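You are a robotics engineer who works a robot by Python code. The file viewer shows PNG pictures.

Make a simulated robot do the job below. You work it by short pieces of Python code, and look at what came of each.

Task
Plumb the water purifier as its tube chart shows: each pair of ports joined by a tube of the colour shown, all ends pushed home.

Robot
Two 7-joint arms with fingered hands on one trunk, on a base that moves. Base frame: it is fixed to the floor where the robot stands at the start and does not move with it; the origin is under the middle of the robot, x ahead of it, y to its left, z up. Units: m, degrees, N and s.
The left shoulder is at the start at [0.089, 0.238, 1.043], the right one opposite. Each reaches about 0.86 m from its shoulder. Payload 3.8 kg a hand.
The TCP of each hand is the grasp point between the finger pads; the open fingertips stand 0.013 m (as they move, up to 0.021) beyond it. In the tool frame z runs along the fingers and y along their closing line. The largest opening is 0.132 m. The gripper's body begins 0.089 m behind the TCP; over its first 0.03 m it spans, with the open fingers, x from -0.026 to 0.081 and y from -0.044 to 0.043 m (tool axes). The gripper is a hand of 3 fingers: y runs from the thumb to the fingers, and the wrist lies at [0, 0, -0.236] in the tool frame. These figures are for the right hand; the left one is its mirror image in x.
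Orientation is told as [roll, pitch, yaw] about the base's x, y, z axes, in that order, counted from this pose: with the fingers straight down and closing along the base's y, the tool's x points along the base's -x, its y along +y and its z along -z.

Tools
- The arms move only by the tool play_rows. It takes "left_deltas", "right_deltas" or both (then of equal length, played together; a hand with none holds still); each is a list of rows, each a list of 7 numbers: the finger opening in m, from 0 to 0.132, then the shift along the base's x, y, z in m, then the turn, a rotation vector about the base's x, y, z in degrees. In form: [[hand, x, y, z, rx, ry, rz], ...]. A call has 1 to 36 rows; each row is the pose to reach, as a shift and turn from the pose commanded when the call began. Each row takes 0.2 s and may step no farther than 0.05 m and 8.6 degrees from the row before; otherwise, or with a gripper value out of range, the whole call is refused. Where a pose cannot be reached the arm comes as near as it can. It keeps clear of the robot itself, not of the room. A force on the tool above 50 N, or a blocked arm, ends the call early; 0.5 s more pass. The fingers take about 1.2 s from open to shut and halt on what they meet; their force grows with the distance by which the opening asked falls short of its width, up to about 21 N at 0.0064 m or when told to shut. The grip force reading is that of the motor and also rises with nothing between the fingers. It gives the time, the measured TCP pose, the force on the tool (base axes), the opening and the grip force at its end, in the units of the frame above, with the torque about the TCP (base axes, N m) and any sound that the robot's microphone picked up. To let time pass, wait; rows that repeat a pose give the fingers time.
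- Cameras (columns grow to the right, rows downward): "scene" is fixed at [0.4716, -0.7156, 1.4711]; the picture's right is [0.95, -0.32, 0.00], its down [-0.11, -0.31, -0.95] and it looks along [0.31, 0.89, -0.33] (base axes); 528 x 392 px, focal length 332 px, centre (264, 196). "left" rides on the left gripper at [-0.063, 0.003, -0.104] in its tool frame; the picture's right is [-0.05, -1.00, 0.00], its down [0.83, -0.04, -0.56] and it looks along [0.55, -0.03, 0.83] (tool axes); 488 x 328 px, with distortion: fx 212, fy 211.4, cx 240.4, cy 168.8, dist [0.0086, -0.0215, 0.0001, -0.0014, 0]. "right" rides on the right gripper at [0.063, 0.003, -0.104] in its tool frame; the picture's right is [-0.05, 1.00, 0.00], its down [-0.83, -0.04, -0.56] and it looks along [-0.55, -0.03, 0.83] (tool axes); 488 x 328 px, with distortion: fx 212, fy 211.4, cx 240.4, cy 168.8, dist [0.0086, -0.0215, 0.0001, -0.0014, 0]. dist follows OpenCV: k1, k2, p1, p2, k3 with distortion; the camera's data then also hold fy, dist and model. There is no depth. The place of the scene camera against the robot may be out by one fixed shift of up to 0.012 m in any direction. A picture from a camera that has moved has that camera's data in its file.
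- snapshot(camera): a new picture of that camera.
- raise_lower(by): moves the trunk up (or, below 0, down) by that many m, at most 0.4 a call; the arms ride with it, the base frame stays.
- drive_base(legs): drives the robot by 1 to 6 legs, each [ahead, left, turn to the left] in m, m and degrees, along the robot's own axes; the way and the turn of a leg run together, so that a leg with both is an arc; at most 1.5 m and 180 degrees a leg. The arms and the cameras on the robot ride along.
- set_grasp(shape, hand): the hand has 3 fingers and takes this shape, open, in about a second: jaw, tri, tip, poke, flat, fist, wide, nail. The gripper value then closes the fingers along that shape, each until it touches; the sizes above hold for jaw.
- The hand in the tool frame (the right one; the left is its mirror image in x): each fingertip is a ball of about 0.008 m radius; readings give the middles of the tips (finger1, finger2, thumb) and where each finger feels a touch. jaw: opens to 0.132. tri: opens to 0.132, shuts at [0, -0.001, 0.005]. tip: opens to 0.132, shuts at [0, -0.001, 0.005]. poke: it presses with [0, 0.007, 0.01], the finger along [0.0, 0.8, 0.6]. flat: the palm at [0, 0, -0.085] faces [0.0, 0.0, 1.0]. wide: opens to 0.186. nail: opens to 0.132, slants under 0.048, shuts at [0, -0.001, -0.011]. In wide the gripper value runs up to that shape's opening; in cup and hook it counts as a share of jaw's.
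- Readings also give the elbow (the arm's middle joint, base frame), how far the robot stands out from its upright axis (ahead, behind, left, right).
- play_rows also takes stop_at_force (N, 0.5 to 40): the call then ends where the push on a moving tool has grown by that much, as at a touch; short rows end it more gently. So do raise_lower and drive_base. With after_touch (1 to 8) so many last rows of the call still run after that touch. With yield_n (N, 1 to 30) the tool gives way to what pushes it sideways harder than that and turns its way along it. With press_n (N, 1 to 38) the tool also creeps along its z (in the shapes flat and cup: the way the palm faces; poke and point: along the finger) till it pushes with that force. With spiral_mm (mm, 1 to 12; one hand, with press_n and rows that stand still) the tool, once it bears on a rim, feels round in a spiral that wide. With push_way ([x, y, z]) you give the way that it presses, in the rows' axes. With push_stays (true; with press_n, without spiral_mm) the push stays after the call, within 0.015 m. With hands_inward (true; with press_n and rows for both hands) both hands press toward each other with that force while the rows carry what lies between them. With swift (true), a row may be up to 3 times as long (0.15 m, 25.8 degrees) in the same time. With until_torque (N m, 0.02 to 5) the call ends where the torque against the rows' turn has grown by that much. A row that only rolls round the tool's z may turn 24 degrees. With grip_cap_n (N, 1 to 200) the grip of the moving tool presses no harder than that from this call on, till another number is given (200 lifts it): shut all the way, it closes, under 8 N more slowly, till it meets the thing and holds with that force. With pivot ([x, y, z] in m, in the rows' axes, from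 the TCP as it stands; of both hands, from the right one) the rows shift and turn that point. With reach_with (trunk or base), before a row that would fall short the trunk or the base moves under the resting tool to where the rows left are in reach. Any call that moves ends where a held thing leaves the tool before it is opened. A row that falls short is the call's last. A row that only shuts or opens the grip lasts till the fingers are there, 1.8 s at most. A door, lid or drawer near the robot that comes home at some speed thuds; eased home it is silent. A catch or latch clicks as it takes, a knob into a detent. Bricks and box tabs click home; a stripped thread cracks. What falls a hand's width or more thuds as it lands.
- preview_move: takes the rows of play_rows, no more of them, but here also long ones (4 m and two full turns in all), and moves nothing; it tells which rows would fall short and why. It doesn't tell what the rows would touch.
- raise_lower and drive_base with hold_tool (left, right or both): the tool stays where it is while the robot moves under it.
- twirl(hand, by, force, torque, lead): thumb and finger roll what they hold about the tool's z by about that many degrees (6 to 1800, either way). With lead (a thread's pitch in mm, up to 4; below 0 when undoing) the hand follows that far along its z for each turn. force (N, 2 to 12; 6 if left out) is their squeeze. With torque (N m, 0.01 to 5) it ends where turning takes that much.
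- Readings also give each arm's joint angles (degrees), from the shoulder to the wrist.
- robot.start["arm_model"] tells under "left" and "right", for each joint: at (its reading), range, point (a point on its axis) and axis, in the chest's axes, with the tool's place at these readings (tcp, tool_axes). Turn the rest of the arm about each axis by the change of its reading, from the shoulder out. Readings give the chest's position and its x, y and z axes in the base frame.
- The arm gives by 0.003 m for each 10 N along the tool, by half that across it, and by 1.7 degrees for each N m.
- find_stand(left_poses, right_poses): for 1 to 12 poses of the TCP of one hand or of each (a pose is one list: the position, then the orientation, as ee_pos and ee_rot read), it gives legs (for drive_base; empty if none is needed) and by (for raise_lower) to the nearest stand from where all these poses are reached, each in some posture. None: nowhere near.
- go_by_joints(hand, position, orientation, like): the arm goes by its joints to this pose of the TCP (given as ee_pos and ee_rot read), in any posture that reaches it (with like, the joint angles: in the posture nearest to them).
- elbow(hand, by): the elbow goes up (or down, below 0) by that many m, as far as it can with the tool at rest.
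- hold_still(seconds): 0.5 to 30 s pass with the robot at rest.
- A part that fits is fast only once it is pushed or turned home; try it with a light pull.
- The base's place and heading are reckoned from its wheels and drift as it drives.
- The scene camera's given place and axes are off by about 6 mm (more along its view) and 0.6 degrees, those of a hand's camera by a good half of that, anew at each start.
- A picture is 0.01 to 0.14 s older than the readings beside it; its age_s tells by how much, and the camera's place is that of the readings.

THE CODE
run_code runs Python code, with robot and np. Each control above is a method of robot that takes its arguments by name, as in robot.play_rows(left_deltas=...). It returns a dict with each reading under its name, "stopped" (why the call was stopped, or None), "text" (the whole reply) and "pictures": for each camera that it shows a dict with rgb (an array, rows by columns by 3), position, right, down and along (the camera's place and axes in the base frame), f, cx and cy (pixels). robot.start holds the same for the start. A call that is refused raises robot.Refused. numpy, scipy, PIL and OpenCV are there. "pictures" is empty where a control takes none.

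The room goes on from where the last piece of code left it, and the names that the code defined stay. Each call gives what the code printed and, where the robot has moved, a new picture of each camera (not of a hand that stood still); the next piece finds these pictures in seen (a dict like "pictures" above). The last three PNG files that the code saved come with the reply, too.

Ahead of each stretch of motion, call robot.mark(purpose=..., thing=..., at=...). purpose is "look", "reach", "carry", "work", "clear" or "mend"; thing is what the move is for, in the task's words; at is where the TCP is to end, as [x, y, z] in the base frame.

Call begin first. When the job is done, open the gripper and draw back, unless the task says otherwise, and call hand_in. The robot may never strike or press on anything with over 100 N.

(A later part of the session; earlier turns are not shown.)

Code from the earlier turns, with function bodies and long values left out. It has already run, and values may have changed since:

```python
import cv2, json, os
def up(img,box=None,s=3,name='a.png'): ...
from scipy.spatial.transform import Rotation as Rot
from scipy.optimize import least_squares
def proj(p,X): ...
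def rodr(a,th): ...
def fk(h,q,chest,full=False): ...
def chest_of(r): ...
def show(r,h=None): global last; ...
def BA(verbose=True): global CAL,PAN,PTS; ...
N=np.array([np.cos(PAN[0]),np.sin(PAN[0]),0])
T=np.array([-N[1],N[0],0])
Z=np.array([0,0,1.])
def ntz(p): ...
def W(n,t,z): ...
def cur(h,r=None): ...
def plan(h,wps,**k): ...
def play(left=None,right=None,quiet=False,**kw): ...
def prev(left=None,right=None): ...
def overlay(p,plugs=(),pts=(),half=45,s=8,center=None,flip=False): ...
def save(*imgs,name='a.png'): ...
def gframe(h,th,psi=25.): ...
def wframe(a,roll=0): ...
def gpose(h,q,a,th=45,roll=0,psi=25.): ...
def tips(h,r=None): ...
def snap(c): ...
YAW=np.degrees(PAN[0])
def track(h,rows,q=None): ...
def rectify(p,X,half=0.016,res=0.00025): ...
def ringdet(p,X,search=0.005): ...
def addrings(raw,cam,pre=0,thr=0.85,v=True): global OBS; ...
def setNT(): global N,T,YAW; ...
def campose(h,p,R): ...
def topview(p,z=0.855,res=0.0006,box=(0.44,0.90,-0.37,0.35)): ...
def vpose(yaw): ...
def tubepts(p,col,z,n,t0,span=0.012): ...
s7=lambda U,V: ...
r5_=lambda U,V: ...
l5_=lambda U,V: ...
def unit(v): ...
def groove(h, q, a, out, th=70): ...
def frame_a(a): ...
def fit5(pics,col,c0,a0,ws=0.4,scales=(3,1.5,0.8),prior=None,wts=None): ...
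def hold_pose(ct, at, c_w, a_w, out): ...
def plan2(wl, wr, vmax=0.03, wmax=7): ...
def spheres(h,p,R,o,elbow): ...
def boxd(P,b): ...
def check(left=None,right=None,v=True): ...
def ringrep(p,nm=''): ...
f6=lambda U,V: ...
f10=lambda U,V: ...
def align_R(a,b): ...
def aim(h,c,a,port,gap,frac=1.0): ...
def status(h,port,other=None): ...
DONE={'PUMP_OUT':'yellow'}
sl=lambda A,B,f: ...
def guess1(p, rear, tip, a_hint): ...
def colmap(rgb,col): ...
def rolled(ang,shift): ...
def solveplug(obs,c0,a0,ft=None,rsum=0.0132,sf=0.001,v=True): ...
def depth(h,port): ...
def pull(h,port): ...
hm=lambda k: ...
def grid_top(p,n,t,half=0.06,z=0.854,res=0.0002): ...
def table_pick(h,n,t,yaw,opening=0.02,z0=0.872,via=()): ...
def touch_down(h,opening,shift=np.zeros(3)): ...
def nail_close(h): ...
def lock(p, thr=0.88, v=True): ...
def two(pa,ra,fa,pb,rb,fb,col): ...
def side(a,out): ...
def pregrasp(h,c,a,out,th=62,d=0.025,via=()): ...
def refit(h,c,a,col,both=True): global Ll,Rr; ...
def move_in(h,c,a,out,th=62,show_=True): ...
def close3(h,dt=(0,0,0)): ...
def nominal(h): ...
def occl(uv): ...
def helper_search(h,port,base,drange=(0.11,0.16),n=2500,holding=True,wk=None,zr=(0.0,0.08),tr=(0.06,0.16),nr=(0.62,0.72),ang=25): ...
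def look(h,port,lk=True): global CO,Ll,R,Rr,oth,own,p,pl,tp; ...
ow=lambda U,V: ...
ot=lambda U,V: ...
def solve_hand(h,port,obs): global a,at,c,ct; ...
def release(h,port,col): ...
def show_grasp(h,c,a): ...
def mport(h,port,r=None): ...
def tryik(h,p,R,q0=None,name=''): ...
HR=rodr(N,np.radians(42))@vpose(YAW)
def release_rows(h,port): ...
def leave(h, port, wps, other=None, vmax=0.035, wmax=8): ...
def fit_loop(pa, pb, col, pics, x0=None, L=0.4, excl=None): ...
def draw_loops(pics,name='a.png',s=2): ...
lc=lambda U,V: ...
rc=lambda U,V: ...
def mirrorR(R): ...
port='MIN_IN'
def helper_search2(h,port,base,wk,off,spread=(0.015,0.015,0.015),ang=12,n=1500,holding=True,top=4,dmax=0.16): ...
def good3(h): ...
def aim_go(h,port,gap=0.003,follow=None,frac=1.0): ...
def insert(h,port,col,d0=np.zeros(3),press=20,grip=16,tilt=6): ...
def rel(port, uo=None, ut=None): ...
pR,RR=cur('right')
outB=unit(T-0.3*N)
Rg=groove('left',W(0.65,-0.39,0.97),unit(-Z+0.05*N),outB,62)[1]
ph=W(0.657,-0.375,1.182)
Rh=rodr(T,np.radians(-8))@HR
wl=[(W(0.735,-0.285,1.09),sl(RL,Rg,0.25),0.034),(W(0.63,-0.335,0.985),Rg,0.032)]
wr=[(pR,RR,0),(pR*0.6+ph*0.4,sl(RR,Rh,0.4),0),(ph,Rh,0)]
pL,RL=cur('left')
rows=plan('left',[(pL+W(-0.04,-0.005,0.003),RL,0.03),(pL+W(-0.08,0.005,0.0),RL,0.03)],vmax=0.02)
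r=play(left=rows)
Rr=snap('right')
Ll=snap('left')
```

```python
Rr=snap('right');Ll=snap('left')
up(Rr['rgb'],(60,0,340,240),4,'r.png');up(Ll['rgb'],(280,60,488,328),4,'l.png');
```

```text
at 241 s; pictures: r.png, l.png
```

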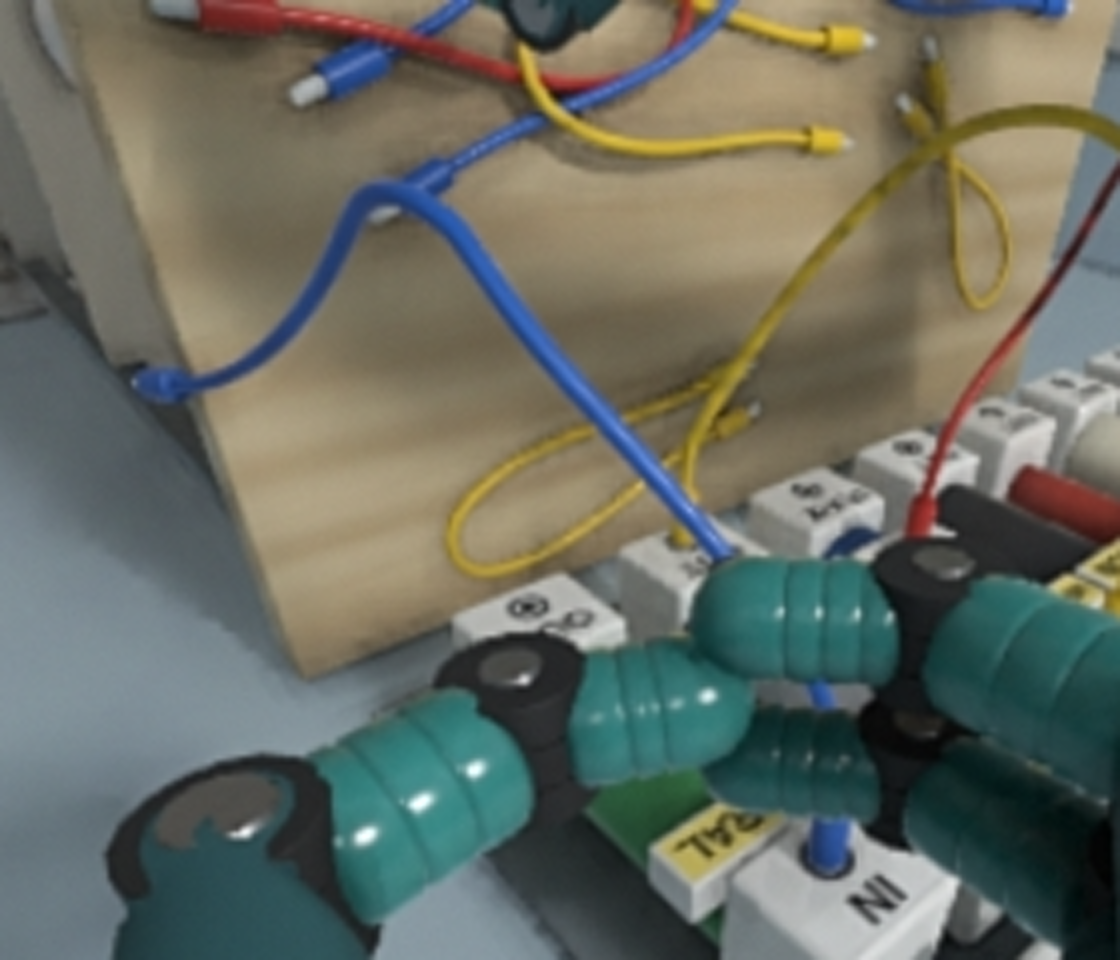

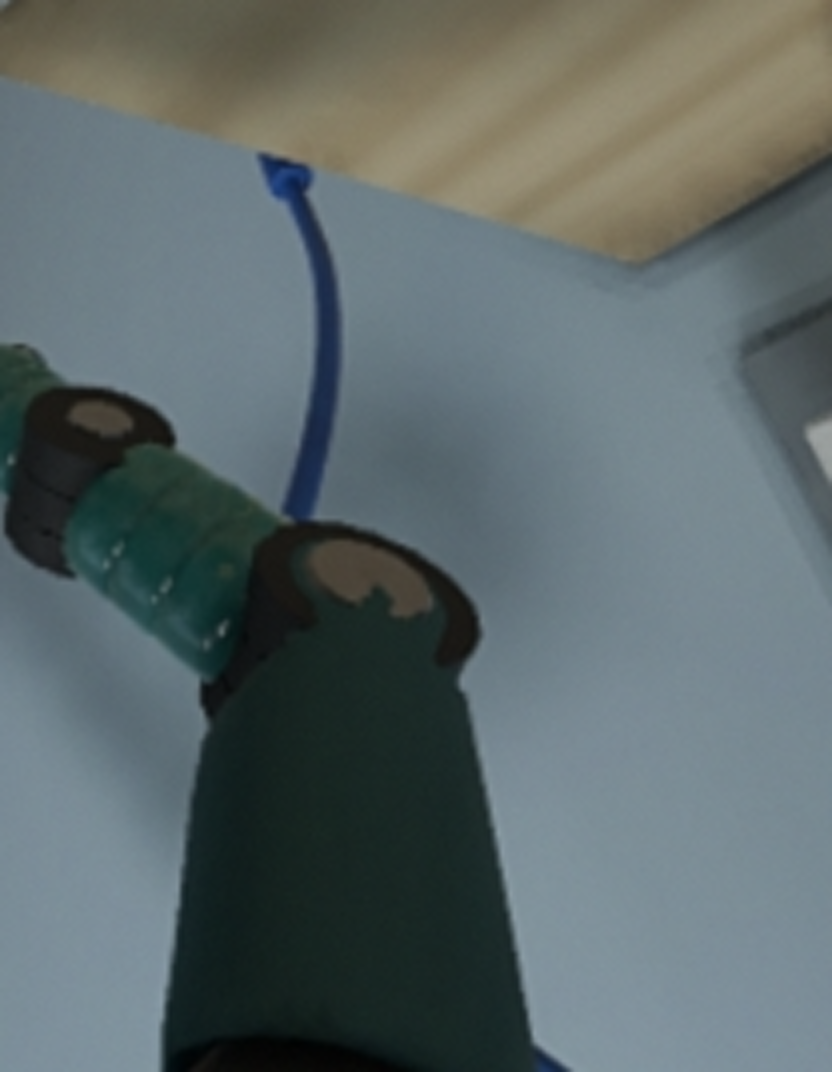

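```python
from scipy.special import comb
def trace3d(A,x0,views,L=0.40,wl=300):
    # Bezier from a seated sleeve's rear A; views = [(picture, pixel list)]
    u=np.linspace(0,1,120)[:,None];n=len(x0)//3+1
    def cv(x):
        C=[A,A-N*abs(x[0])]+[W(*x[1+3*i:4+3*i]) for i in range(n-1)];return sum(comb(n,i)*u**i*(1-u)**(n-i)*C[i] for i in range(n+1))
    def res(x):
        P=cv(x);o=[]
        for p,px,end in views:
            uv=proj(p,P);a_,d_=uv[:-1],np.diff(uv,axis=0)
            for q in px:
                t=np.clip(((q-a_)*d_).sum(1)/(d_**2).sum(1),0,1);o.append(np.linalg.norm(a_+d_*t[:,None]-q,axis=1).min())
            if end is not None: o+=list(uv[-1]-end)
        return np.r_[o,(np.linalg.norm(np.diff(P,axis=0),axis=1).sum()-L)*wl,(x-x0)*8]
    s=least_squares(res,x0,x_scale=0.01);P=cv(s.x);sa=np.r_[0,np.cumsum(np.linalg.norm(np.diff(P,axis=0),axis=1))]
    print('len',sa[-1].round(3),'res',np.abs(s.fun[:-len(x0)-1]).round(1));return P,sa
rp=np.array([(820,690),(725,555),(600,410),(520,310),(450,230),(390,193),(355,215),(320,280),(270,345),(215,378)])/4+[60,0]
lp=np.array([(320,260),(328,330),(320,420),(300,515),(550,1062)])/4+[280,60]
x0=np.r_[0.06,0.66,-0.31,1.12,0.62,-0.33,1.03,0.68,-0.35,0.95,0.72,-0.36,0.9,0.73,-0.37,0.845]
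P3,sa=trace3d(PTS['MIN_IN']-N*0.026,x0,[(Rr,rp,np.array([60+172/4,386/4])),(Ll,lp,np.array([280+290/4,60+183/4]))],wl=60)
for s_ in np.arange(0,sa[-1],0.03):
    i=np.searchsorted(sa,s_);print(round(s_,2),ntz(P3[i]).round(3),ntz(unit(P3[min(i+1,119)]-P3[max(i-1,0)])).round(2))
print(ntz(P3[-1]))
```

```text
len 0.427 res [0.1 0.2 0.4 0.1 0.2 0.  0.2 0.7 0.9 0.4 0.6 0.3 0.1 0.2 0.1 0.7 0.1 0.4 0.1]
0.0 [ 0.777 -0.292  1.15 ] [-1.   -0.02 -0.02]
0.03 [ 0.744 -0.296  1.146] [-0.94 -0.23 -0.23]
0.06 [ 0.719 -0.305  1.137] [-0.83 -0.35 -0.44]
0.09 [ 0.695 -0.316  1.121] [-0.73 -0.36 -0.58]
0.12 [ 0.674 -0.326  1.102] [-0.68 -0.31 -0.66]
0.15 [ 0.654 -0.334  1.082] [-0.65 -0.25 -0.71]
0.18 [ 0.635 -0.341  1.06 ] [-0.58 -0.21 -0.79]
0.21 [ 0.624 -0.347  1.035] [-0.06 -0.18 -0.98]
0.24 [ 0.636 -0.35   1.007] [ 0.58 -0.05 -0.81]
0.27 [ 0.654 -0.351  0.983] [ 0.59 -0.03 -0.81]
0.3 [ 0.67  -0.352  0.959] [ 0.53 -0.05 -0.85]
0.33 [ 0.686 -0.354  0.933] [ 0.47 -0.1  -0.88]
0.36 [ 0.699 -0.358  0.906] [ 0.42 -0.16 -0.89]
0.39 [ 0.712 -0.365  0.875] [ 0.36 -0.25 -0.9 ]
0.42 [ 0.723 -0.374  0.847] [ 0.33 -0.33 -0.89]
[ 0.723  -0.3745  0.8472]
at 241 s; pictures: none, as the robot has not moved
```

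```python
i=np.searchsorted(sa,0.195);Pc=P3[i];tx=unit(P3[i+5]-P3[i-5]);print(ntz(Pc),ntz(tx))
zc=side(tx,W(0.45,0.82,-0.35));Rc=np.c_[tx,np.cross(zc,tx),zc];print([ntz(Rc[:,k]).round(2) for k in range(3)])
pc=Pc+zc*0.009;pL,RL=cur('left');pR,RR=cur('right')
wl=[(pL+W(0.01,0.025,-0.005),RL,0.03),(W(0.595,-0.28,0.965),RL,0.03)]
wr=[(W(0.63,-0.395,1.12),sl(RR,Rc,0.6),0.03),(pc-zc*0.038,Rc,0.03)]
L_,R_=plan2(wl,wr,vmax=0.025,wmax=8);check(L_,R_);r=prev(L_,R_)
if 'every row' in r['text']:
    robot.mark(purpose='mend',thing='blue tube',at=pc.tolist());r=play(left=L_,right=R_)
    Rr=snap('right');Ll=snap('left')
    def drawP(p,P,s=2,extra=()):
        o=np.ascontiguousarray(cv2.resize(p['rgb'],None,fx=s,fy=s,interpolation=cv2.INTER_CUBIC))
        for q,X in zip(proj(p,P),P):
            if (X-p['position'])@p['along']>0.03 and abs(q).max()<2000: cv2.circle(o,tuple(np.round(q*s).astype(int).tolist()),1,(255,0,255),-1)
        for X in extra: cv2.drawMarker(o,tuple(np.round(proj(p,X)[0]*s).astype(int).tolist()),(0,255,0),cv2.MARKER_CROSS,12,1)
        return o
    save(drawP(Rr,P3,3,[Pc])[150:800,400:1100],drawP(Ll,P3,3,[Pc])[334:984,500:1200])
```

```text
[ 0.6278 -0.3443  1.0474] [-0.4278 -0.2008 -0.8813]
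[array([-0.43, -0.2 , -0.88]), array([-0.79,  0.55,  0.26]), array([ 0.43,  0.81, -0.39])]
left end q [  98.   37.  -81.  112. -105.   57.  117.] ok True min|j6| 57.0 {} {}
right end q [  46.  102.  -49.  128.  164.  -19. -152.] ok True min|j6| 19.0 {} {}
rows 9 hand-hand (0.073, 'kn', 'kn', 8) TCP dist max/end 0.223 0.13
9 rows: every row is in reach
left fingertips at the last pose, as now bent (base frame): [[0.626, -0.112, 0.953], [0.637, -0.13, 0.965], [0.671, -0.096, 0.962]]
right fingertips at the last pose, as now bent (base frame): [[0.683, -0.2, 1.053], [0.693, -0.192, 1.074], [0.695, -0.2, 1.062]]
stopped: None t 243.6
left pos [0.6506, -0.1068, 0.9656] rot [-3.4, 28.7, 121.1] F [0.1, -0.8, 0.4] M [0.0, 0.0, -0.01] w 0.03 gf 0.0 q [97.9, 36.5, -81.4, 111.3, -103.7, 55.8, 116.4]
right pos [0.6928, -0.1868, 1.0592] rot [33.6, -61.8, 41.0] F [-1.2, 0.6, 0.3] M [0.01, 0.0, -0.02] w 0.0288 gf 0.3 q [44.9, 101.4, -48.4, 127.9, 162.8, -19.3, -151.4]
left joints allow a turn about the tool's z of: [290.0, -60.0]
right joints allow a turn about the tool's z of: [320.0, -70.0]
stops so far: 1, the hardest at 51 N
at 244 s; pictures: scene, right, left, a.png
```

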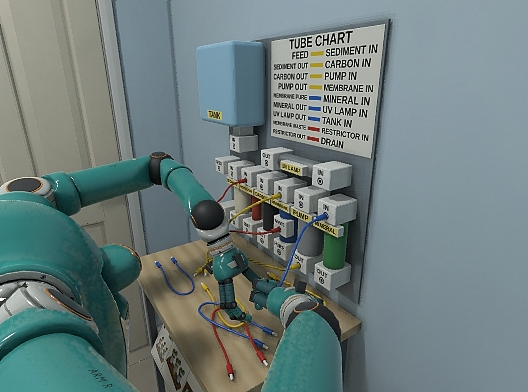

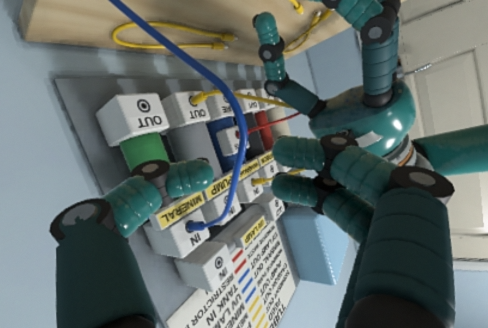

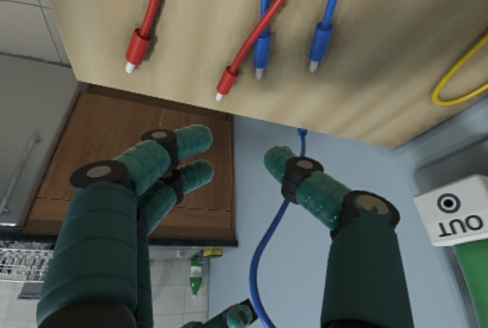

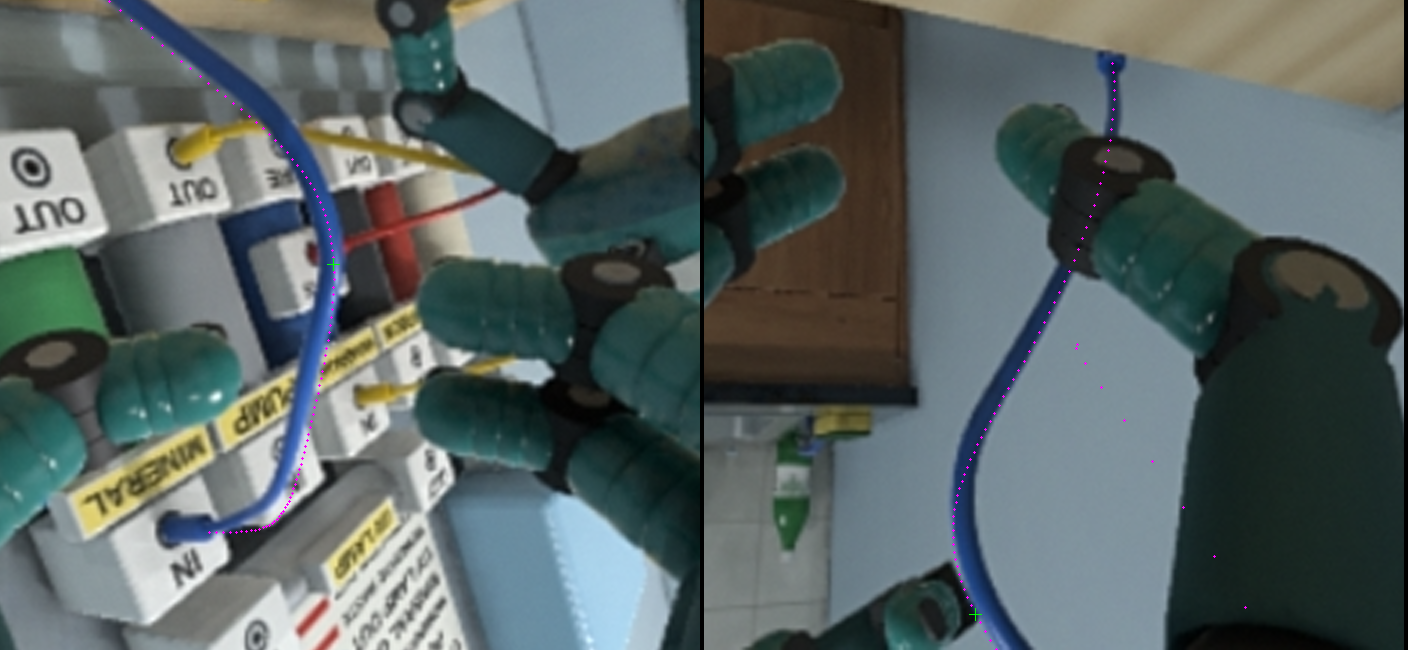

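```python
rp2=(np.array([(120,2),(200,62),(265,108),(305,160),(325,220),(327,265),(315,340),(297,430),(280,490),(250,518)])+[400,150])/3
lp2=(np.array([(1060,280),(1020,350),(980,420),(963,490),(968,560),(990,610),(1015,645)])-[704,0]+[500,334])/3
Rold=dict(Rr)
P3,sa=trace3d(PTS['MIN_IN']-N*0.026,x0,[(Rr,rp2,None),(Ll,lp2,np.array([1112-704+500,63+334])/3)],L=0.42,wl=30)
i=np.argmin(np.linalg.norm(P3-Pc,axis=1));print(ntz(P3[i]-Pc),sa[i]);Pc2=P3[i]
pR,RR=cur('right');print('tube in tool',RR.T@(Pc2-pR),RR.T@unit(P3[i+4]-P3[i-4]))
```

```text
len 0.414 res [0.5 1.1 0.6 0.1 0.  0.2 0.5 0.  0.8 1.3 0.2 0.1 0.8 0.7 0.1 0.3 0.  0.  0. ]
[ 0.0022  0.0017 -0.0024] 0.19323307739040396
tube in tool [ 0.0009 -0.0009  0.0333] [0.9979 0.0641 0.0017]
at 244 s; pictures: none, as the robot has not moved
```

```python
d=RR@np.array([0.001,-0.0005,0.0333+0.0095])
rows=plan('right',[(pR+d,RR,0.022)],vmax=0.015)+[[0.012,*d,0,0,0],[0,*d,0,0,0],[0,*d,0,0,0]]
r=play(right=rows,grip_cap_n=7);print(r['right_fingertips'])
Rr=snap('right');Ll=snap('left');save(up(Rr['rgb'],(180,100,310,230),5),up(Ll['rgb'],(190,220,320,328),5))
```

```text
stopped: None t 246.7
right pos [0.7004, -0.1487, 1.0412] rot [33.8, -61.6, 40.8] F [0.8, 0.0, -0.6] M [0.02, 0.0, 0.0] w 0.0001 gf 7.3 q [51.2, 93.0, -53.4, 127.3, 139.2, -15.2, -129.8]
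left_mean force: [0.05, 0.01, -0.02]
right_mean force: [-0.31, -0.16, 0.06]
right joints allow a turn about the tool's z of: [320.0, -70.0]
stops so far: 1, the hardest at 51 N
[[0.0117, 0.0048, -0.0094], [-0.0125, 0.0061, -0.01], [-0.0004, -0.011, -0.0115]]
at 247 s; pictures: scene, right, a.png
```

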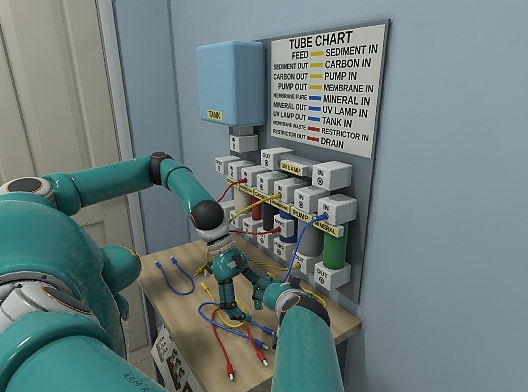

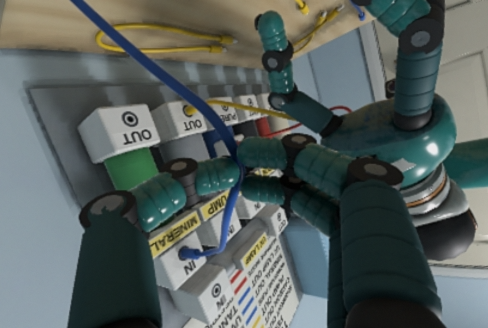

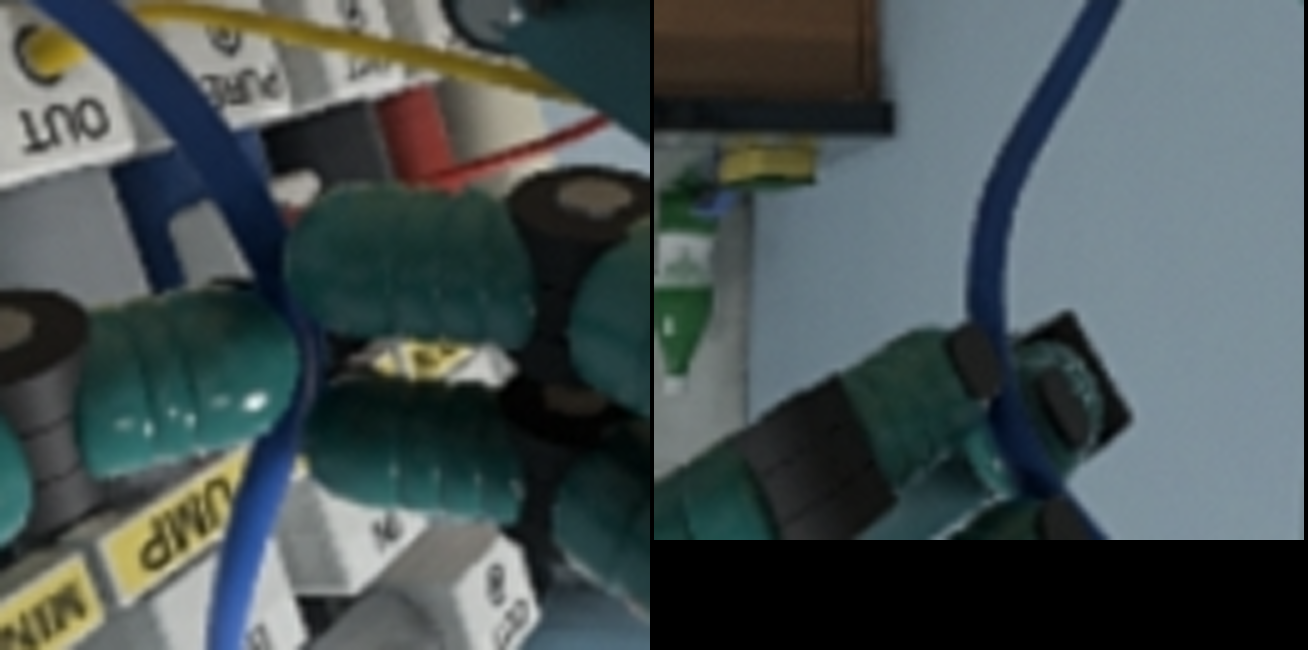

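```python
pR,RR=cur('right');ph=W(0.64,-0.385,1.195);Rh=rodr(T,np.radians(-12))@HR
rows=plan('right',[(pR+W(-0.005,-0.04,0.04),sl(RR,Rh,0.25),0),(ph,Rh,0)],vmax=0.02,wmax=7);check(right=rows);r=prev(right=rows)
if 'every row' in r['text']:
    robot.mark(purpose='carry',thing='blue tube',at=ph.tolist());r=play(right=rows)
```

```text
right end q [ 89.  90. -55. 103. 135. -72. -57.] ok True min|j6| 17.0 {} {}
rows 10 hand-hand (0.064, 'kn', 'kn', 0) TCP dist max/end 0.256 0.256
10 rows: every row is in reach
right fingertips at the last pose, as now bent (base frame): [[0.708, -0.201, 1.202], [0.731, -0.195, 1.207], [0.725, -0.21, 1.195]]
stopped: None t 249.3
right pos [0.72, -0.1943, 1.1951] rot [42.0, -12.1, 15.7] F [-0.8, 1.1, 0.1] M [0.0, -0.03, 0.01] w 0.0001 gf 6.5 q [86.7, 89.5, -51.9, 103.4, 134.0, -72.3, -55.9]
right joints allow a turn about the tool's z of: [240.0, -130.0]
stops so far: 1, the hardest at 51 N
at 249 s; pictures: scene, right
```

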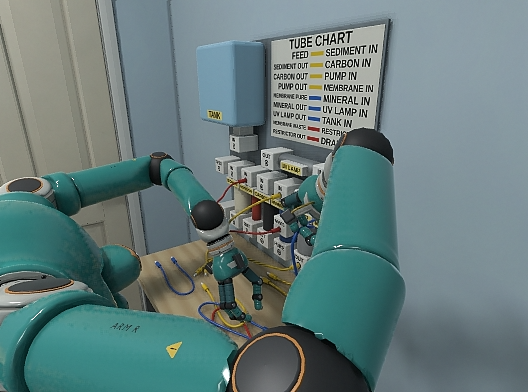

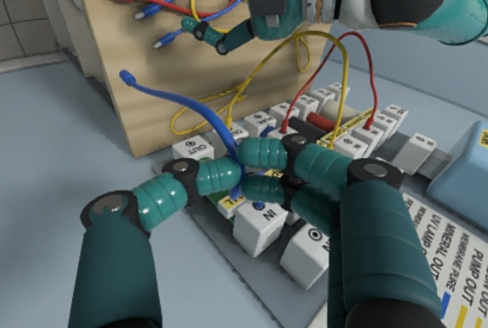

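```python
Rr=snap('right');Ll=snap('left');save(up(Ll['rgb'],(200,130,340,270),5),up(Rr['rgb'],(95,45,165,115),10))
```

```text
at 250 s; pictures: a.png
```

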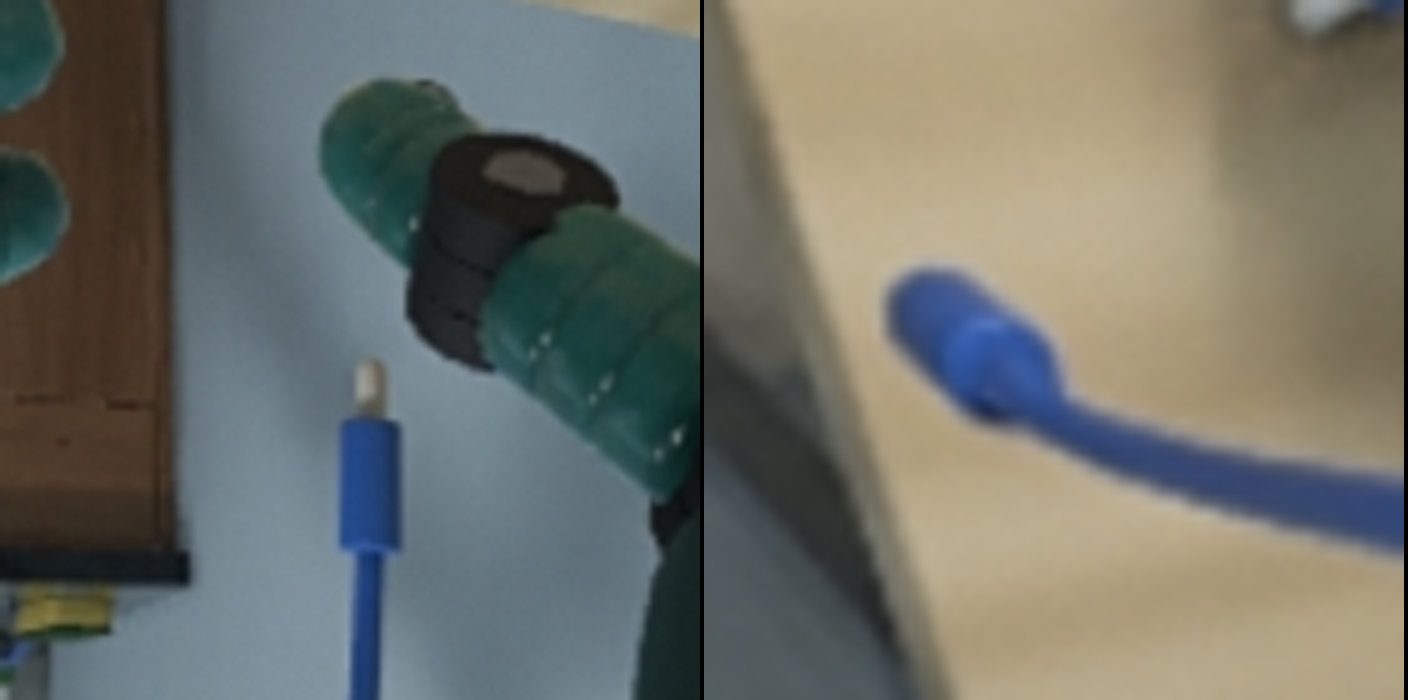

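```python
cB,aB=two(Ll,(200+370/5,130+549/5),(200+370/5,130+422/5),Rr,(95+(1000-704)/10,45+370/10),(95+(935-704)/10,45+312/10),'blue')
outB=unit(T-0.25*N)
pg,Rg=groove('left',cB-aB*0.003,aB,outB,th=62)
rows=plan('left',[(pg+side(aB,outB)*0.025,Rg,0.03)],vmax=0.03);r=prev(left=rows)
if 'every row' in r['text']:
    r=pregrasp('left',cB,aB,outB);cB,aB=refit('left',cB,aB,'blue')
```

```text
tri err [0.0, 0.0] [0.0001, 0.0001] len 0.0259 c [ 0.6668 -0.3799  0.9783] a [ 0.1276  0.0922 -0.9875] 0.491
5 rows: every row is in reach
left fingertips at the last pose, as now bent (base frame): [[0.707, -0.163, 0.973], [0.717, -0.183, 0.983], [0.752, -0.15, 0.986]]
left end q [105.  21. -81.  85. -96.  60. 101.] ok True min|j6| 56.0 {} {}
rows 5 hand-hand (0.048, 'body', 'tip', 4) TCP dist max/end 0.247 0.211
stopped: None t 251.6
left pos [0.7302, -0.1612, 0.9858] rot [-9.3, 24.6, 115.8] F [0.5, -0.3, 0.3] M [0.02, -0.02, 0.01] w 0.03 gf 0.1 q [104.3, 21.0, -80.2, 85.8, -96.7, 60.7, 101.6]
left joints allow a turn about the tool's z of: [270.0, -70.0]
stops so far: 1, the hardest at 51 N
moved [ 0.0009 -0.0025 -0.0005] a [ 0.1033  0.0609 -0.9928] 0.433
crop origin 203 139 scale 7
crop origin 94 55 scale 10
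at 252 s; pictures: scene, left, a.png
```

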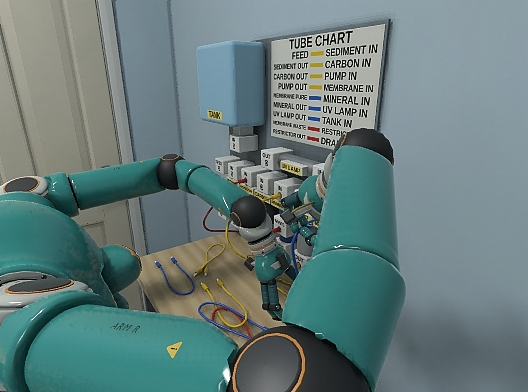

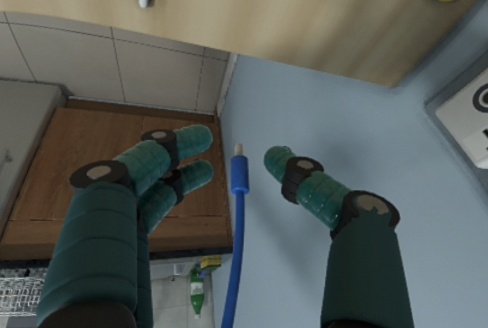

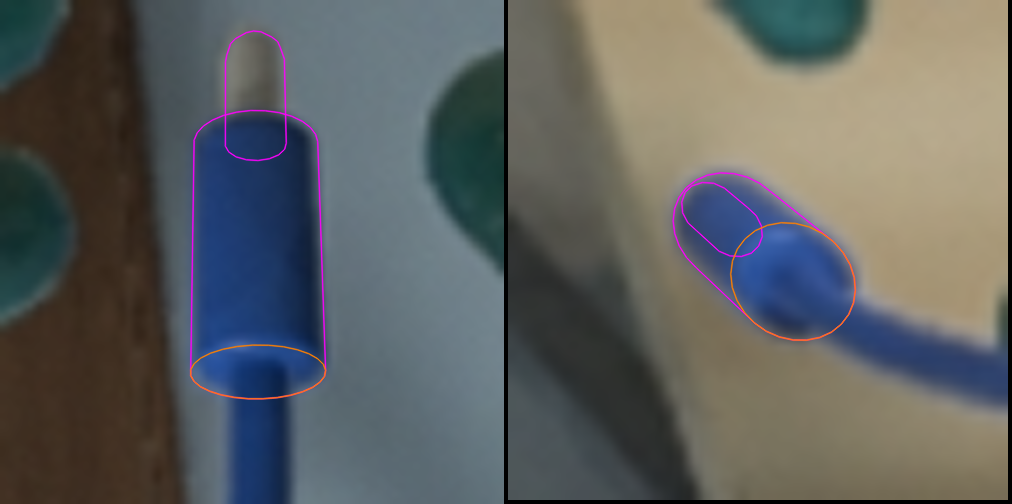

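```python
def move_in2(h,c,a,out,bias=0.001,back=0.0035):
    pg,Rg=groove(h,c-a*back,a,out,th=62);pg=pg+side(a,out)*bias-Rg[:,1]*0.001
    r=play(**{h:plan(h,[(pg,Rg,0.018)],vmax=0.014,wmax=4)});show_grasp(h,c,a)
move_in2('left',cB,aB,outB)
port='MEM_PURE';ct,at=np.array([-0.001,0.003,0.009]),unit([-0.32,0.0,0.95])
pe,Re=hold_pose(ct,at,PTS[port]-N*(0.027+0.014),N,('left',T))
wk=spheres('left',pe,Re,0,pe+Re@[0,0,-0.236])
hs=helper_search2('right',port,rodr(T,np.radians(-20))@rodr(N,np.radians(60))@vpose(YAW),wk,(-0.085,-0.175,0.045),holding=False,spread=(0.015,0.015,0.02))
```

```text
stopped: None t 252.7
left pos [0.7456, -0.1816, 0.9855] rot [-7.7, 25.6, 116.7] F [-0.4, 0.3, 0.2] M [-0.01, 0.01, -0.02] w 0.0184 gf 0.1 q [104.0, 16.9, -79.0, 78.4, -94.6, 60.2, 97.9]
left joints allow a turn about the tool's z of: [270.0, -70.0]
stops so far: 1, the hardest at 51 N
plug in tool [0.0003 0.0021 0.0095] [-0.4595  0.0044  0.8882] axis at tips [0.0029 0.0021] s -0.0056 0.375
crop origin 200 105 scale 6
crop origin 91 53 scale 10
helper [ 0.729 -0.28   1.031] z [ 0.26  0.88 -0.39] x [-0.92  0.11 -0.38] clear 31 view 63 [[256.0, 72.0], [251.0, 88.0], [246.0, 104.0]] [ 62.  68. -53.  98. 134. -37. -84.]
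helper [ 0.722 -0.274  1.031] z [ 0.31  0.86 -0.41] x [-0.91  0.14 -0.39] clear 30 view 60 [[258.0, 73.0], [253.0, 89.0], [248.0, 105.0]] [ 63.  70. -56. 103. 128. -31. -77.]
helper [ 0.732 -0.272  1.022] z [ 0.29  0.85 -0.45] x [-0.94  0.17 -0.28] clear 30 view 61 [[270.0, 70.0], [266.0, 88.0], [262.0, 105.0]] [ 66.  68. -58. 100. 127. -34. -69.]
helper [ 0.731 -0.281  1.001] z [ 0.32  0.86 -0.39] x [-0.87  0.11 -0.48] clear 28 view 62 [[283.0, 76.0], [275.0, 92.0], [266.0, 107.0]] [ 58.  67. -53. 100. 130. -31. -89.]
at 253 s; pictures: scene, left, a.png
```

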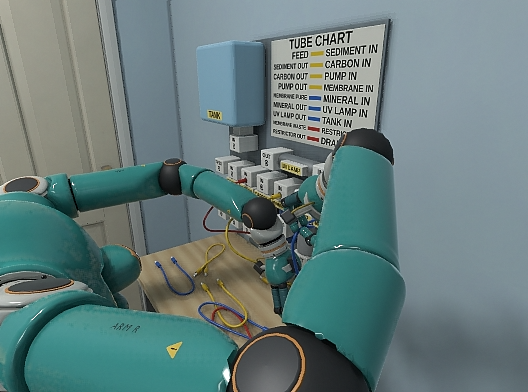

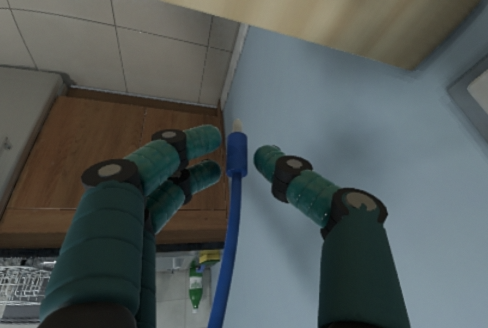

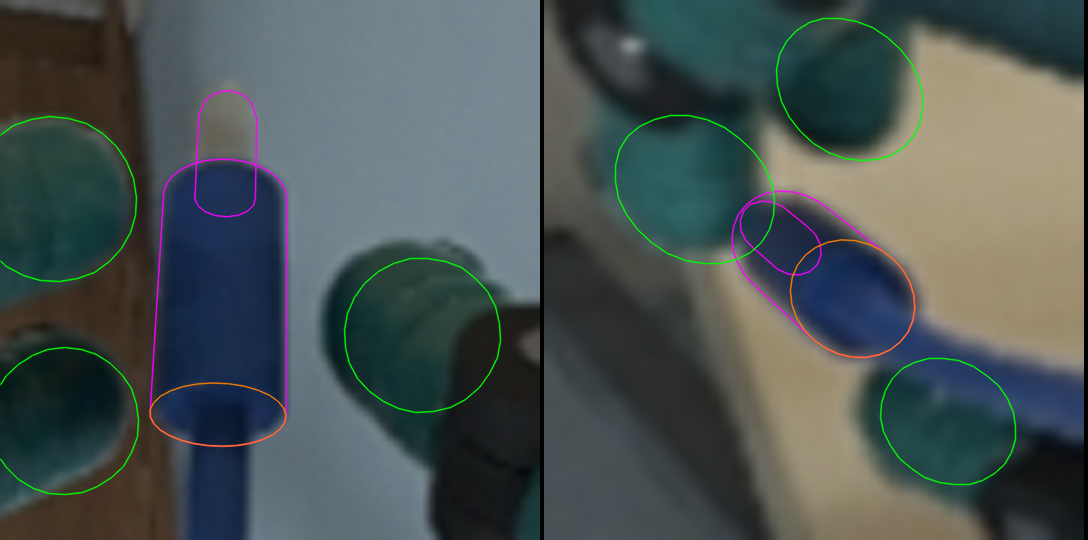

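```python
hsr=hs[0];pL,RL=cur('left');pR,RR=cur('right')
def carry_rows():
    pL,RL=cur('left');pR,RR=cur('right')
    wl=[(pL,RL,0),(pL+W(-0.02,0.03,-0.005),sl(RL,Re,0.08),0),(W(0.615,-0.24,0.945),sl(RL,Re,0.3),0),(W(0.62,-0.125,0.935),sl(RL,Re,0.6),0),(pe-N*0.06-Z*0.008,Re,0),(pe,Re,0)]
    wr=[(pR-RR[:,2]*0.004,RR,0.032),(pR-RR[:,2]*0.04,RR,0.032),(W(0.65,-0.44,1.14),sl(RR,hsr[1],0.4),0.02),(W(0.69,-0.40,1.06),sl(RR,hsr[1],0.8),0.0),(hsr[0]-T*0.04,hsr[1],0.0),(hsr[0],hsr[1],0.0)]
    L_,R_=plan2(wl,wr,vmax=0.035,wmax=8)
    R_=[[0.03,0,0,0,0,0,0]]+[[max(r[0],0.03) if i<2 else r[0]]+r[1:] for i,r in enumerate(R_)];L_=[[0,0,0,0,0,0,0]]+[[0]+r[1:] for r in L_]
    return L_,R_
L_,R_=carry_rows();check(L_,R_);r=prev(L_,R_);print([t[2].round(2).tolist() for t in track('left',L_)][::3])
```

```text
left end q [ 123.    8. -147.  114. -164.   95.  172.] ok False min|j6| 59.0 {} {}
right end q [ 67.  70. -61.  99. 141. -34. -89.] ok True min|j6| 34.0 {} {}
rows 16 hand-hand (0.022, 'wrist', 'tip', 0) TCP dist max/end 0.299 0.182
16 rows: left hand would fall short: row 9, 10, 11, 12, 13, 14, 15, 16 (row 9: joint 5 at its end (1 is at the shoulder); short by 0.017 m and 4.0 degrees; another posture of the arm reaches the last pose; with reach_with the robot looks for a place from which the rows are in reach)
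left fingertips at the last pose, as now bent (base frame): [[0.76, 0.112, 0.955], [0.759, 0.088, 0.955], [0.759, 0.1, 0.99]]
right fingertips at the last pose, as now bent (base frame): [[0.766, -0.08, 1.034], [0.787, -0.076, 1.044], [0.783, -0.084, 1.027]]
[[0.55, 0.01, 1.22], [0.55, 0.07, 1.24], [0.54, 0.13, 1.23], [0.52, -0.0, 1.32], [0.52, -0.06, 1.28], [0.52, -0.05, 1.28]]
at 253 s; pictures: scene
```

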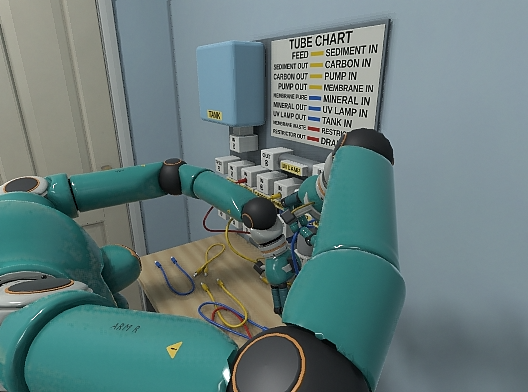

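```python
def ik_free(h,p,R,chest,q0,fix=None,it=200):
    q=np.array(q0,float)
    for i in range(it):
        pp,RR,pts,axs=fk(h,q,chest,True);e=np.r_[p-pp,0.25*Rot.from_matrix(R@RR.T).as_rotvec()]
        if np.linalg.norm(e)<2e-4: return q,True
        J=np.vstack([np.cross(axs,pp-pts).T,0.25*axs.T])
        if fix is not None: J[:,fix]=0
        dq=np.degrees(J.T@np.linalg.solve(J@J.T+2e-4*np.eye(6),e));m=np.abs(dq).max();q=q+dq*min(1,15/m)
    return q,False
def manifold(h,p,R,chest,q0=np.array([60,50,-60,110,0,-40,0.]),v=True):
    out=[];q=q0.copy()
    for j3 in range(-130,11,15):
        q[2]=j3;q,ok=ik_free(h,p,R,chest,q,fix=2)
        if ok:
            w=q.copy();w=(w+180)%360-180
            if w[5]<0: w[4]+=180;w[5]*=-1;w[6]+=180;w=(w+180)%360-180
            e=ntz(fk(h,q,chest,True)[2][3]);out.append(w)
            if v: print(w.round(),'elbow',e.round(2))
    return out
ch=chest_of(last)
for o_ in (T,unit(T+0.5*Z)):
    print(ntz(o_));manifold('left',*hold_pose(ct,at,PTS[port]-N*0.02,N,('left',o_)),ch)
print('grasp');manifold('left',*cur('left'),ch,np.array(last['left_joint angles']));
```

```text
[-0.  1.  0.]
[ 102.   38. -130.  111.  156.   83.  145.] elbow [0.54 0.14 1.22]
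[  90.   45. -115.  111.  150.   77.  132.] elbow [0.53 0.19 1.17]
[  78.   49. -100.  111.  146.   70.  121.] elbow [0.51 0.22 1.13]
[ 66.  49. -85. 112. 144.  64. 111.] elbow [0.48 0.24 1.08]
[ 54.  47. -70. 111. 142.  56. 100.] elbow [0.45 0.24 1.03]
[ 43.  41. -55. 111. 143.  48.  86.] elbow [0.41 0.23 0.98]
[ 32.  31. -40. 110. 147.  39.  67.] elbow [0.37 0.2  0.92]
[ 23.  16. -25. 110. 161.  30.  37.] elbow [0.32 0.13 0.88]
[  17.   -3.  -10.  110. -173.   28.   -8.] elbow [0.28 0.04 0.86]
[  16.  -23.    5.  109. -152.   34.  -47.] elbow [ 0.27 -0.06  0.88]
[-0.      0.8944  0.4472]
[ 107.   39. -130.  114.  166.   77.  118.] elbow [0.54 0.13 1.25]
[  95.   46. -115.  115.  162.   73.  104.] elbow [0.53 0.18 1.2 ]
[  83.   50. -100.  115.  160.   69.   91.] elbow [0.51 0.21 1.15]
[ 71.  50. -85. 115. 158.  65.  79.] elbow [0.49 0.23 1.1 ]
[ 59.  48. -70. 115. 158.  61.  66.] elbow [0.46 0.24 1.05]
[ 47.  42. -55. 114. 159.  56.  51.] elbow [0.43 0.23 0.99]
[ 36.  31. -40. 114. 162.  50.  32.] elbow [0.39 0.2  0.93]
[ 26.  16. -25. 113. 168.  45.   6.] elbow [0.34 0.13 0.88]
[ 20.  -5. -10. 113. 180.  42. -28.] elbow [0.3  0.02 0.87]
[  19.  -26.    5.  113. -169.   44.  -61.] elbow [ 0.28 -0.08  0.89]
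grasp
[ 140.    7. -130.   78.  -16.   24.   63.] elbow [ 0.47 -0.09  1.37]
[ 130.   14. -115.   78.  -52.   32.   87.] elbow [ 0.5  -0.05  1.34]
[ 119.   17. -100.   79.  -74.   43.   96.] elbow [ 0.53 -0.02  1.29]
[108.  18. -85.  79. -89.  55.  98.] elbow [0.55 0.   1.24]
[  98.   15.  -70.   78. -103.   68.   97.] elbow [0.55 0.01 1.18]
[  87.    9.  -55.   78. -116.   80.   92.] elbow [ 0.54 -0.    1.13]
[  78.    1.  -40.   78. -131.   92.   85.] elbow [ 0.52 -0.03  1.07]
[  71.  -11.  -25.   77. -149.  101.   74.] elbow [ 0.48 -0.07  1.04]
[  67.  -23.  -10.   77. -169.  106.   60.] elbow [ 0.44 -0.12  1.02]
[ 66. -34.   5.  77. 173. 106.  47.] elbow [ 0.4  -0.16  1.03]
at 253 s; pictures: none, as the robot has not moved
```

```python
robot.mark(purpose='reach',thing='second end of the blue tube',at=cur('left')[0].tolist())
r=robot.elbow(hand='left',by=0.15);show(r,'left');print(ntz(np.array(r['left_elbow'])))
L_,R_=carry_rows();check(L_,R_);r=prev(L_,R_);print([t[0].round().tolist() for t in track('left',L_)][::2])
show_grasp('left',cB,aB)
```

```text
stopped: None t 254.9
left pos [0.7457, -0.1811, 0.985] rot [-7.5, 25.6, 116.7] F [0.3, -0.1, 1.0] M [-0.01, 0.0, 0.0] w 0.0169 gf 0.1 q [140.2, 6.3, -131.0, 77.7, -12.8, 23.9, 60.2]
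[ 0.4671 -0.091   1.3659]
left end q [ 113.   24. -147.  114.  -13.  -94.  -18.] ok True min|j6| 3.0 {} {}
right end q [ 67.  70. -60.  98. 141. -34. -89.] ok True min|j6| 34.0 {} {}
rows 16 hand-hand (0.023, 'wrist', 'tip', 0) TCP dist max/end 0.299 0.182
16 rows: every row is in reach
left fingertips at the last pose, as now bent (base frame): [[0.761, 0.111, 0.957], [0.76, 0.087, 0.957], [0.759, 0.099, 0.992]]
right fingertips at the last pose, as now bent (base frame): [[0.765, -0.08, 1.036], [0.786, -0.076, 1.046], [0.782, -0.085, 1.028]]
[[140.0, 6.0, -131.0, 78.0, -13.0, 24.0, 60.0], [148.0, 6.0, -136.0, 94.0, -14.0, 8.0, 63.0], [158.0, -0.0, -145.0, 113.0, -13.0, -16.0, 65.0], [155.0, -2.0, -147.0, 128.0, 5.0, -41.0, 42.0], [138.0, 9.0, -147.0, 136.0, 9.0, -71.0, 16.0], [124.0, 17.0, -147.0, 135.0, 2.0, -92.0, -2.0], [115.0, 20.0, -147.0, 127.0, -8.0, -102.0, -15.0], [113.0, 24.0, -147.0, 117.0, -13.0, -97.0, -19.0]]
plug in tool [0.0009 0.0022 0.0093] [-0.4667 -0.0249  0.8841] axis at tips [0.0035 0.0023] s -0.0054 0.365
crop origin 200 105 scale 6
crop origin 91 53 scale 10
at 255 s; pictures: scene, a.png
```

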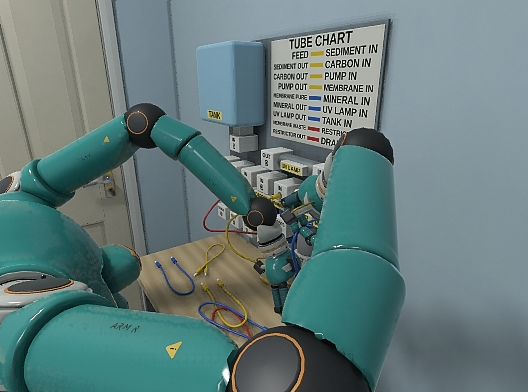

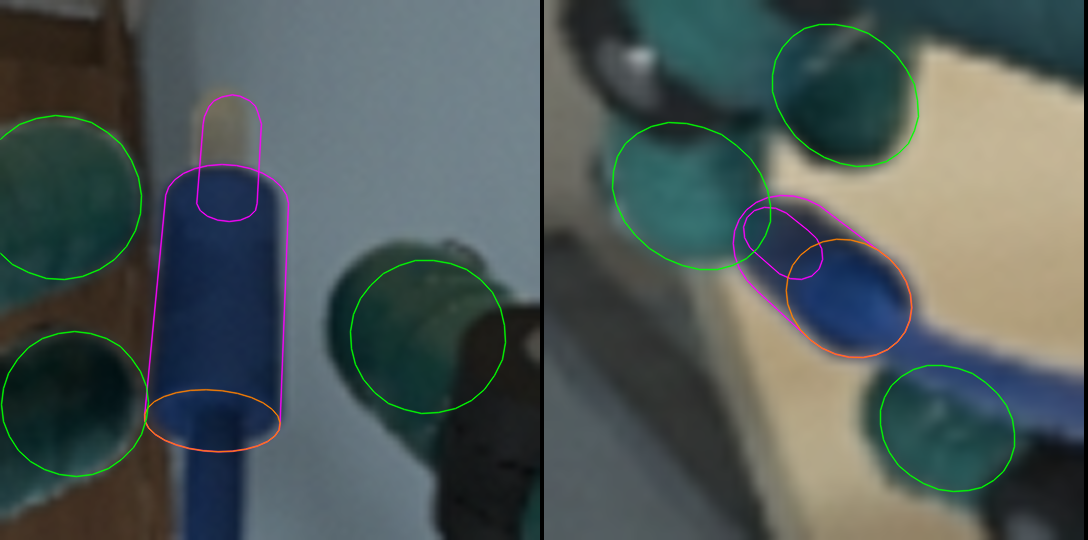

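```python
def close4(h,dt=(0,0,0)):
    p,R=cur(h);d=R@np.array(dt,float)
    r=play(**{h:[[o,*d,0,0,0] for o in (0.0145,0.011,0.0072,0.0036,0.0036)]},grip_cap_n=10);print(r[h+'_fingertips'])
    own=snap(h);p,R=cur(h);s=1 if h=='right' else -1
    save(overlay(own,[(p+R@[s*0.001,0.003,0.008],R@unit([s*0.4,0,0.92]))],half=44,s=7,center=(245,155)))
close4('left',(0.0018,0.0,0.0018))
```

```text
stopped: None t 256.6
left pos [0.7475, -0.1831, 0.9853] rot [-7.5, 25.6, 116.7] F [0.1, -0.7, -0.2] M [-0.02, -0.01, 0.0] w 0.0103 gf 10.4 q [140.0, 6.0, -130.9, 77.0, -12.9, 24.3, 60.3]
left_mean force: [-0.04, 0.04, 0.08]
left_touch: [[-0.0061, 0.0073, 0.0089], [0.007, 0.0069, 0.0019], [0.0004, -0.0038, 0.0032]]
right_mean force: [-0.2, -0.04, -0.31]
left joints allow a turn about the tool's z of: [270.0, -140.0]
stops so far: 1, the hardest at 51 N
[[-0.0121, 0.0099, 0.0037], [0.0121, 0.0102, 0.0039], [-0.0001, -0.0103, 0.0016]]
crop origin 201 111 scale 7
at 257 s; pictures: scene, left, a.png
```

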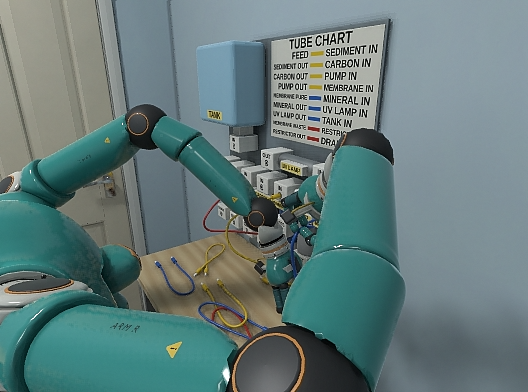

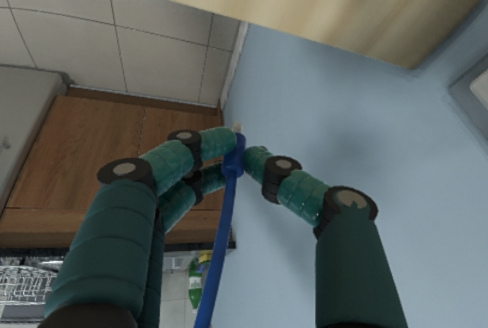

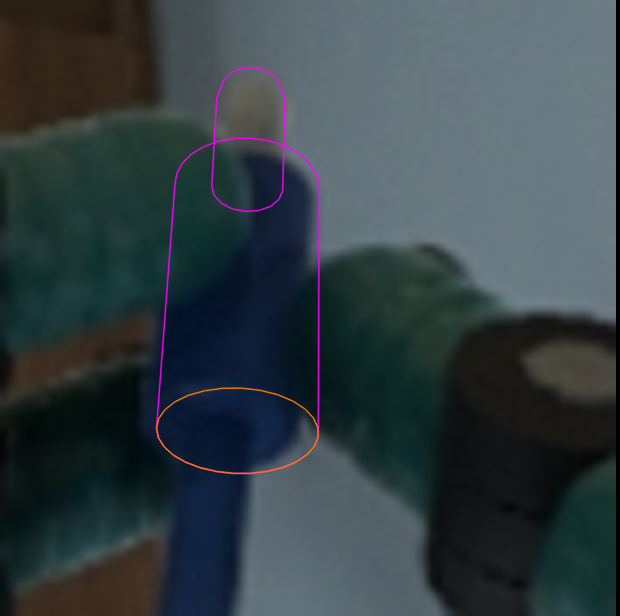

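```python
L_,R_=carry_rows();r=prev(L_,R_)
if 'every row' in r['text']:
    robot.mark(purpose='carry',thing='blue tube to MEMBRANE PURE',at=pe.tolist())
    r=play(left=L_,right=R_);print(r['left_fingertips']);look('left',port)
```

```text
16 rows: every row is in reach
left fingertips at the last pose, as now bent (base frame): [[0.759, 0.111, 0.962], [0.758, 0.087, 0.963], [0.756, 0.1, 0.982]]
right fingertips at the last pose, as now bent (base frame): [[0.765, -0.08, 1.036], [0.786, -0.076, 1.046], [0.782, -0.085, 1.028]]
stopped: None t 261.1
left pos [0.7532, 0.099, 0.9724] rot [-90.1, 0.2, 87.4] F [0.2, 1.0, -0.1] M [-0.01, 0.04, 0.01] w 0.0086 gf 11.0 q [109.8, 29.8, -141.1, 114.9, -17.6, -92.4, -25.3]
right pos [0.777, -0.0719, 1.033] rot [64.8, -22.3, 9.3] F [0.6, 0.3, -0.3] M [0.04, 0.0, -0.02] w 0.0001 gf 6.8 q [64.2, 69.6, -56.2, 99.4, 136.9, -35.6, -85.4]
left_touch: [[-0.0064, 0.0059, 0.01], [0.0068, 0.007, 0.003], [0.0003, -0.0026, 0.0032]]
left joints allow a turn about the tool's z of: [150.0, -360.0]
right joints allow a turn about the tool's z of: [270.0, -100.0]
stops so far: 1, the hardest at 51 N
[[-0.0125, 0.0076, 0.0029], [0.0121, 0.0102, 0.0039], [0.0, -0.0101, 0.0033]]
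ring seen off by [-0.   0.9]
lock 3 [ 0.2  0.4  0.5 -0.4  0.3 -0.1]
pred tip [-0.0157 -0.001  -0.0014] [1.     0.0028 0.0005] F [ 0.5  0.9 -0.1]
crop origin 205 110 scale 8
crop origin 217 54 scale 10
at 261 s; pictures: scene, right, left, a.png
```

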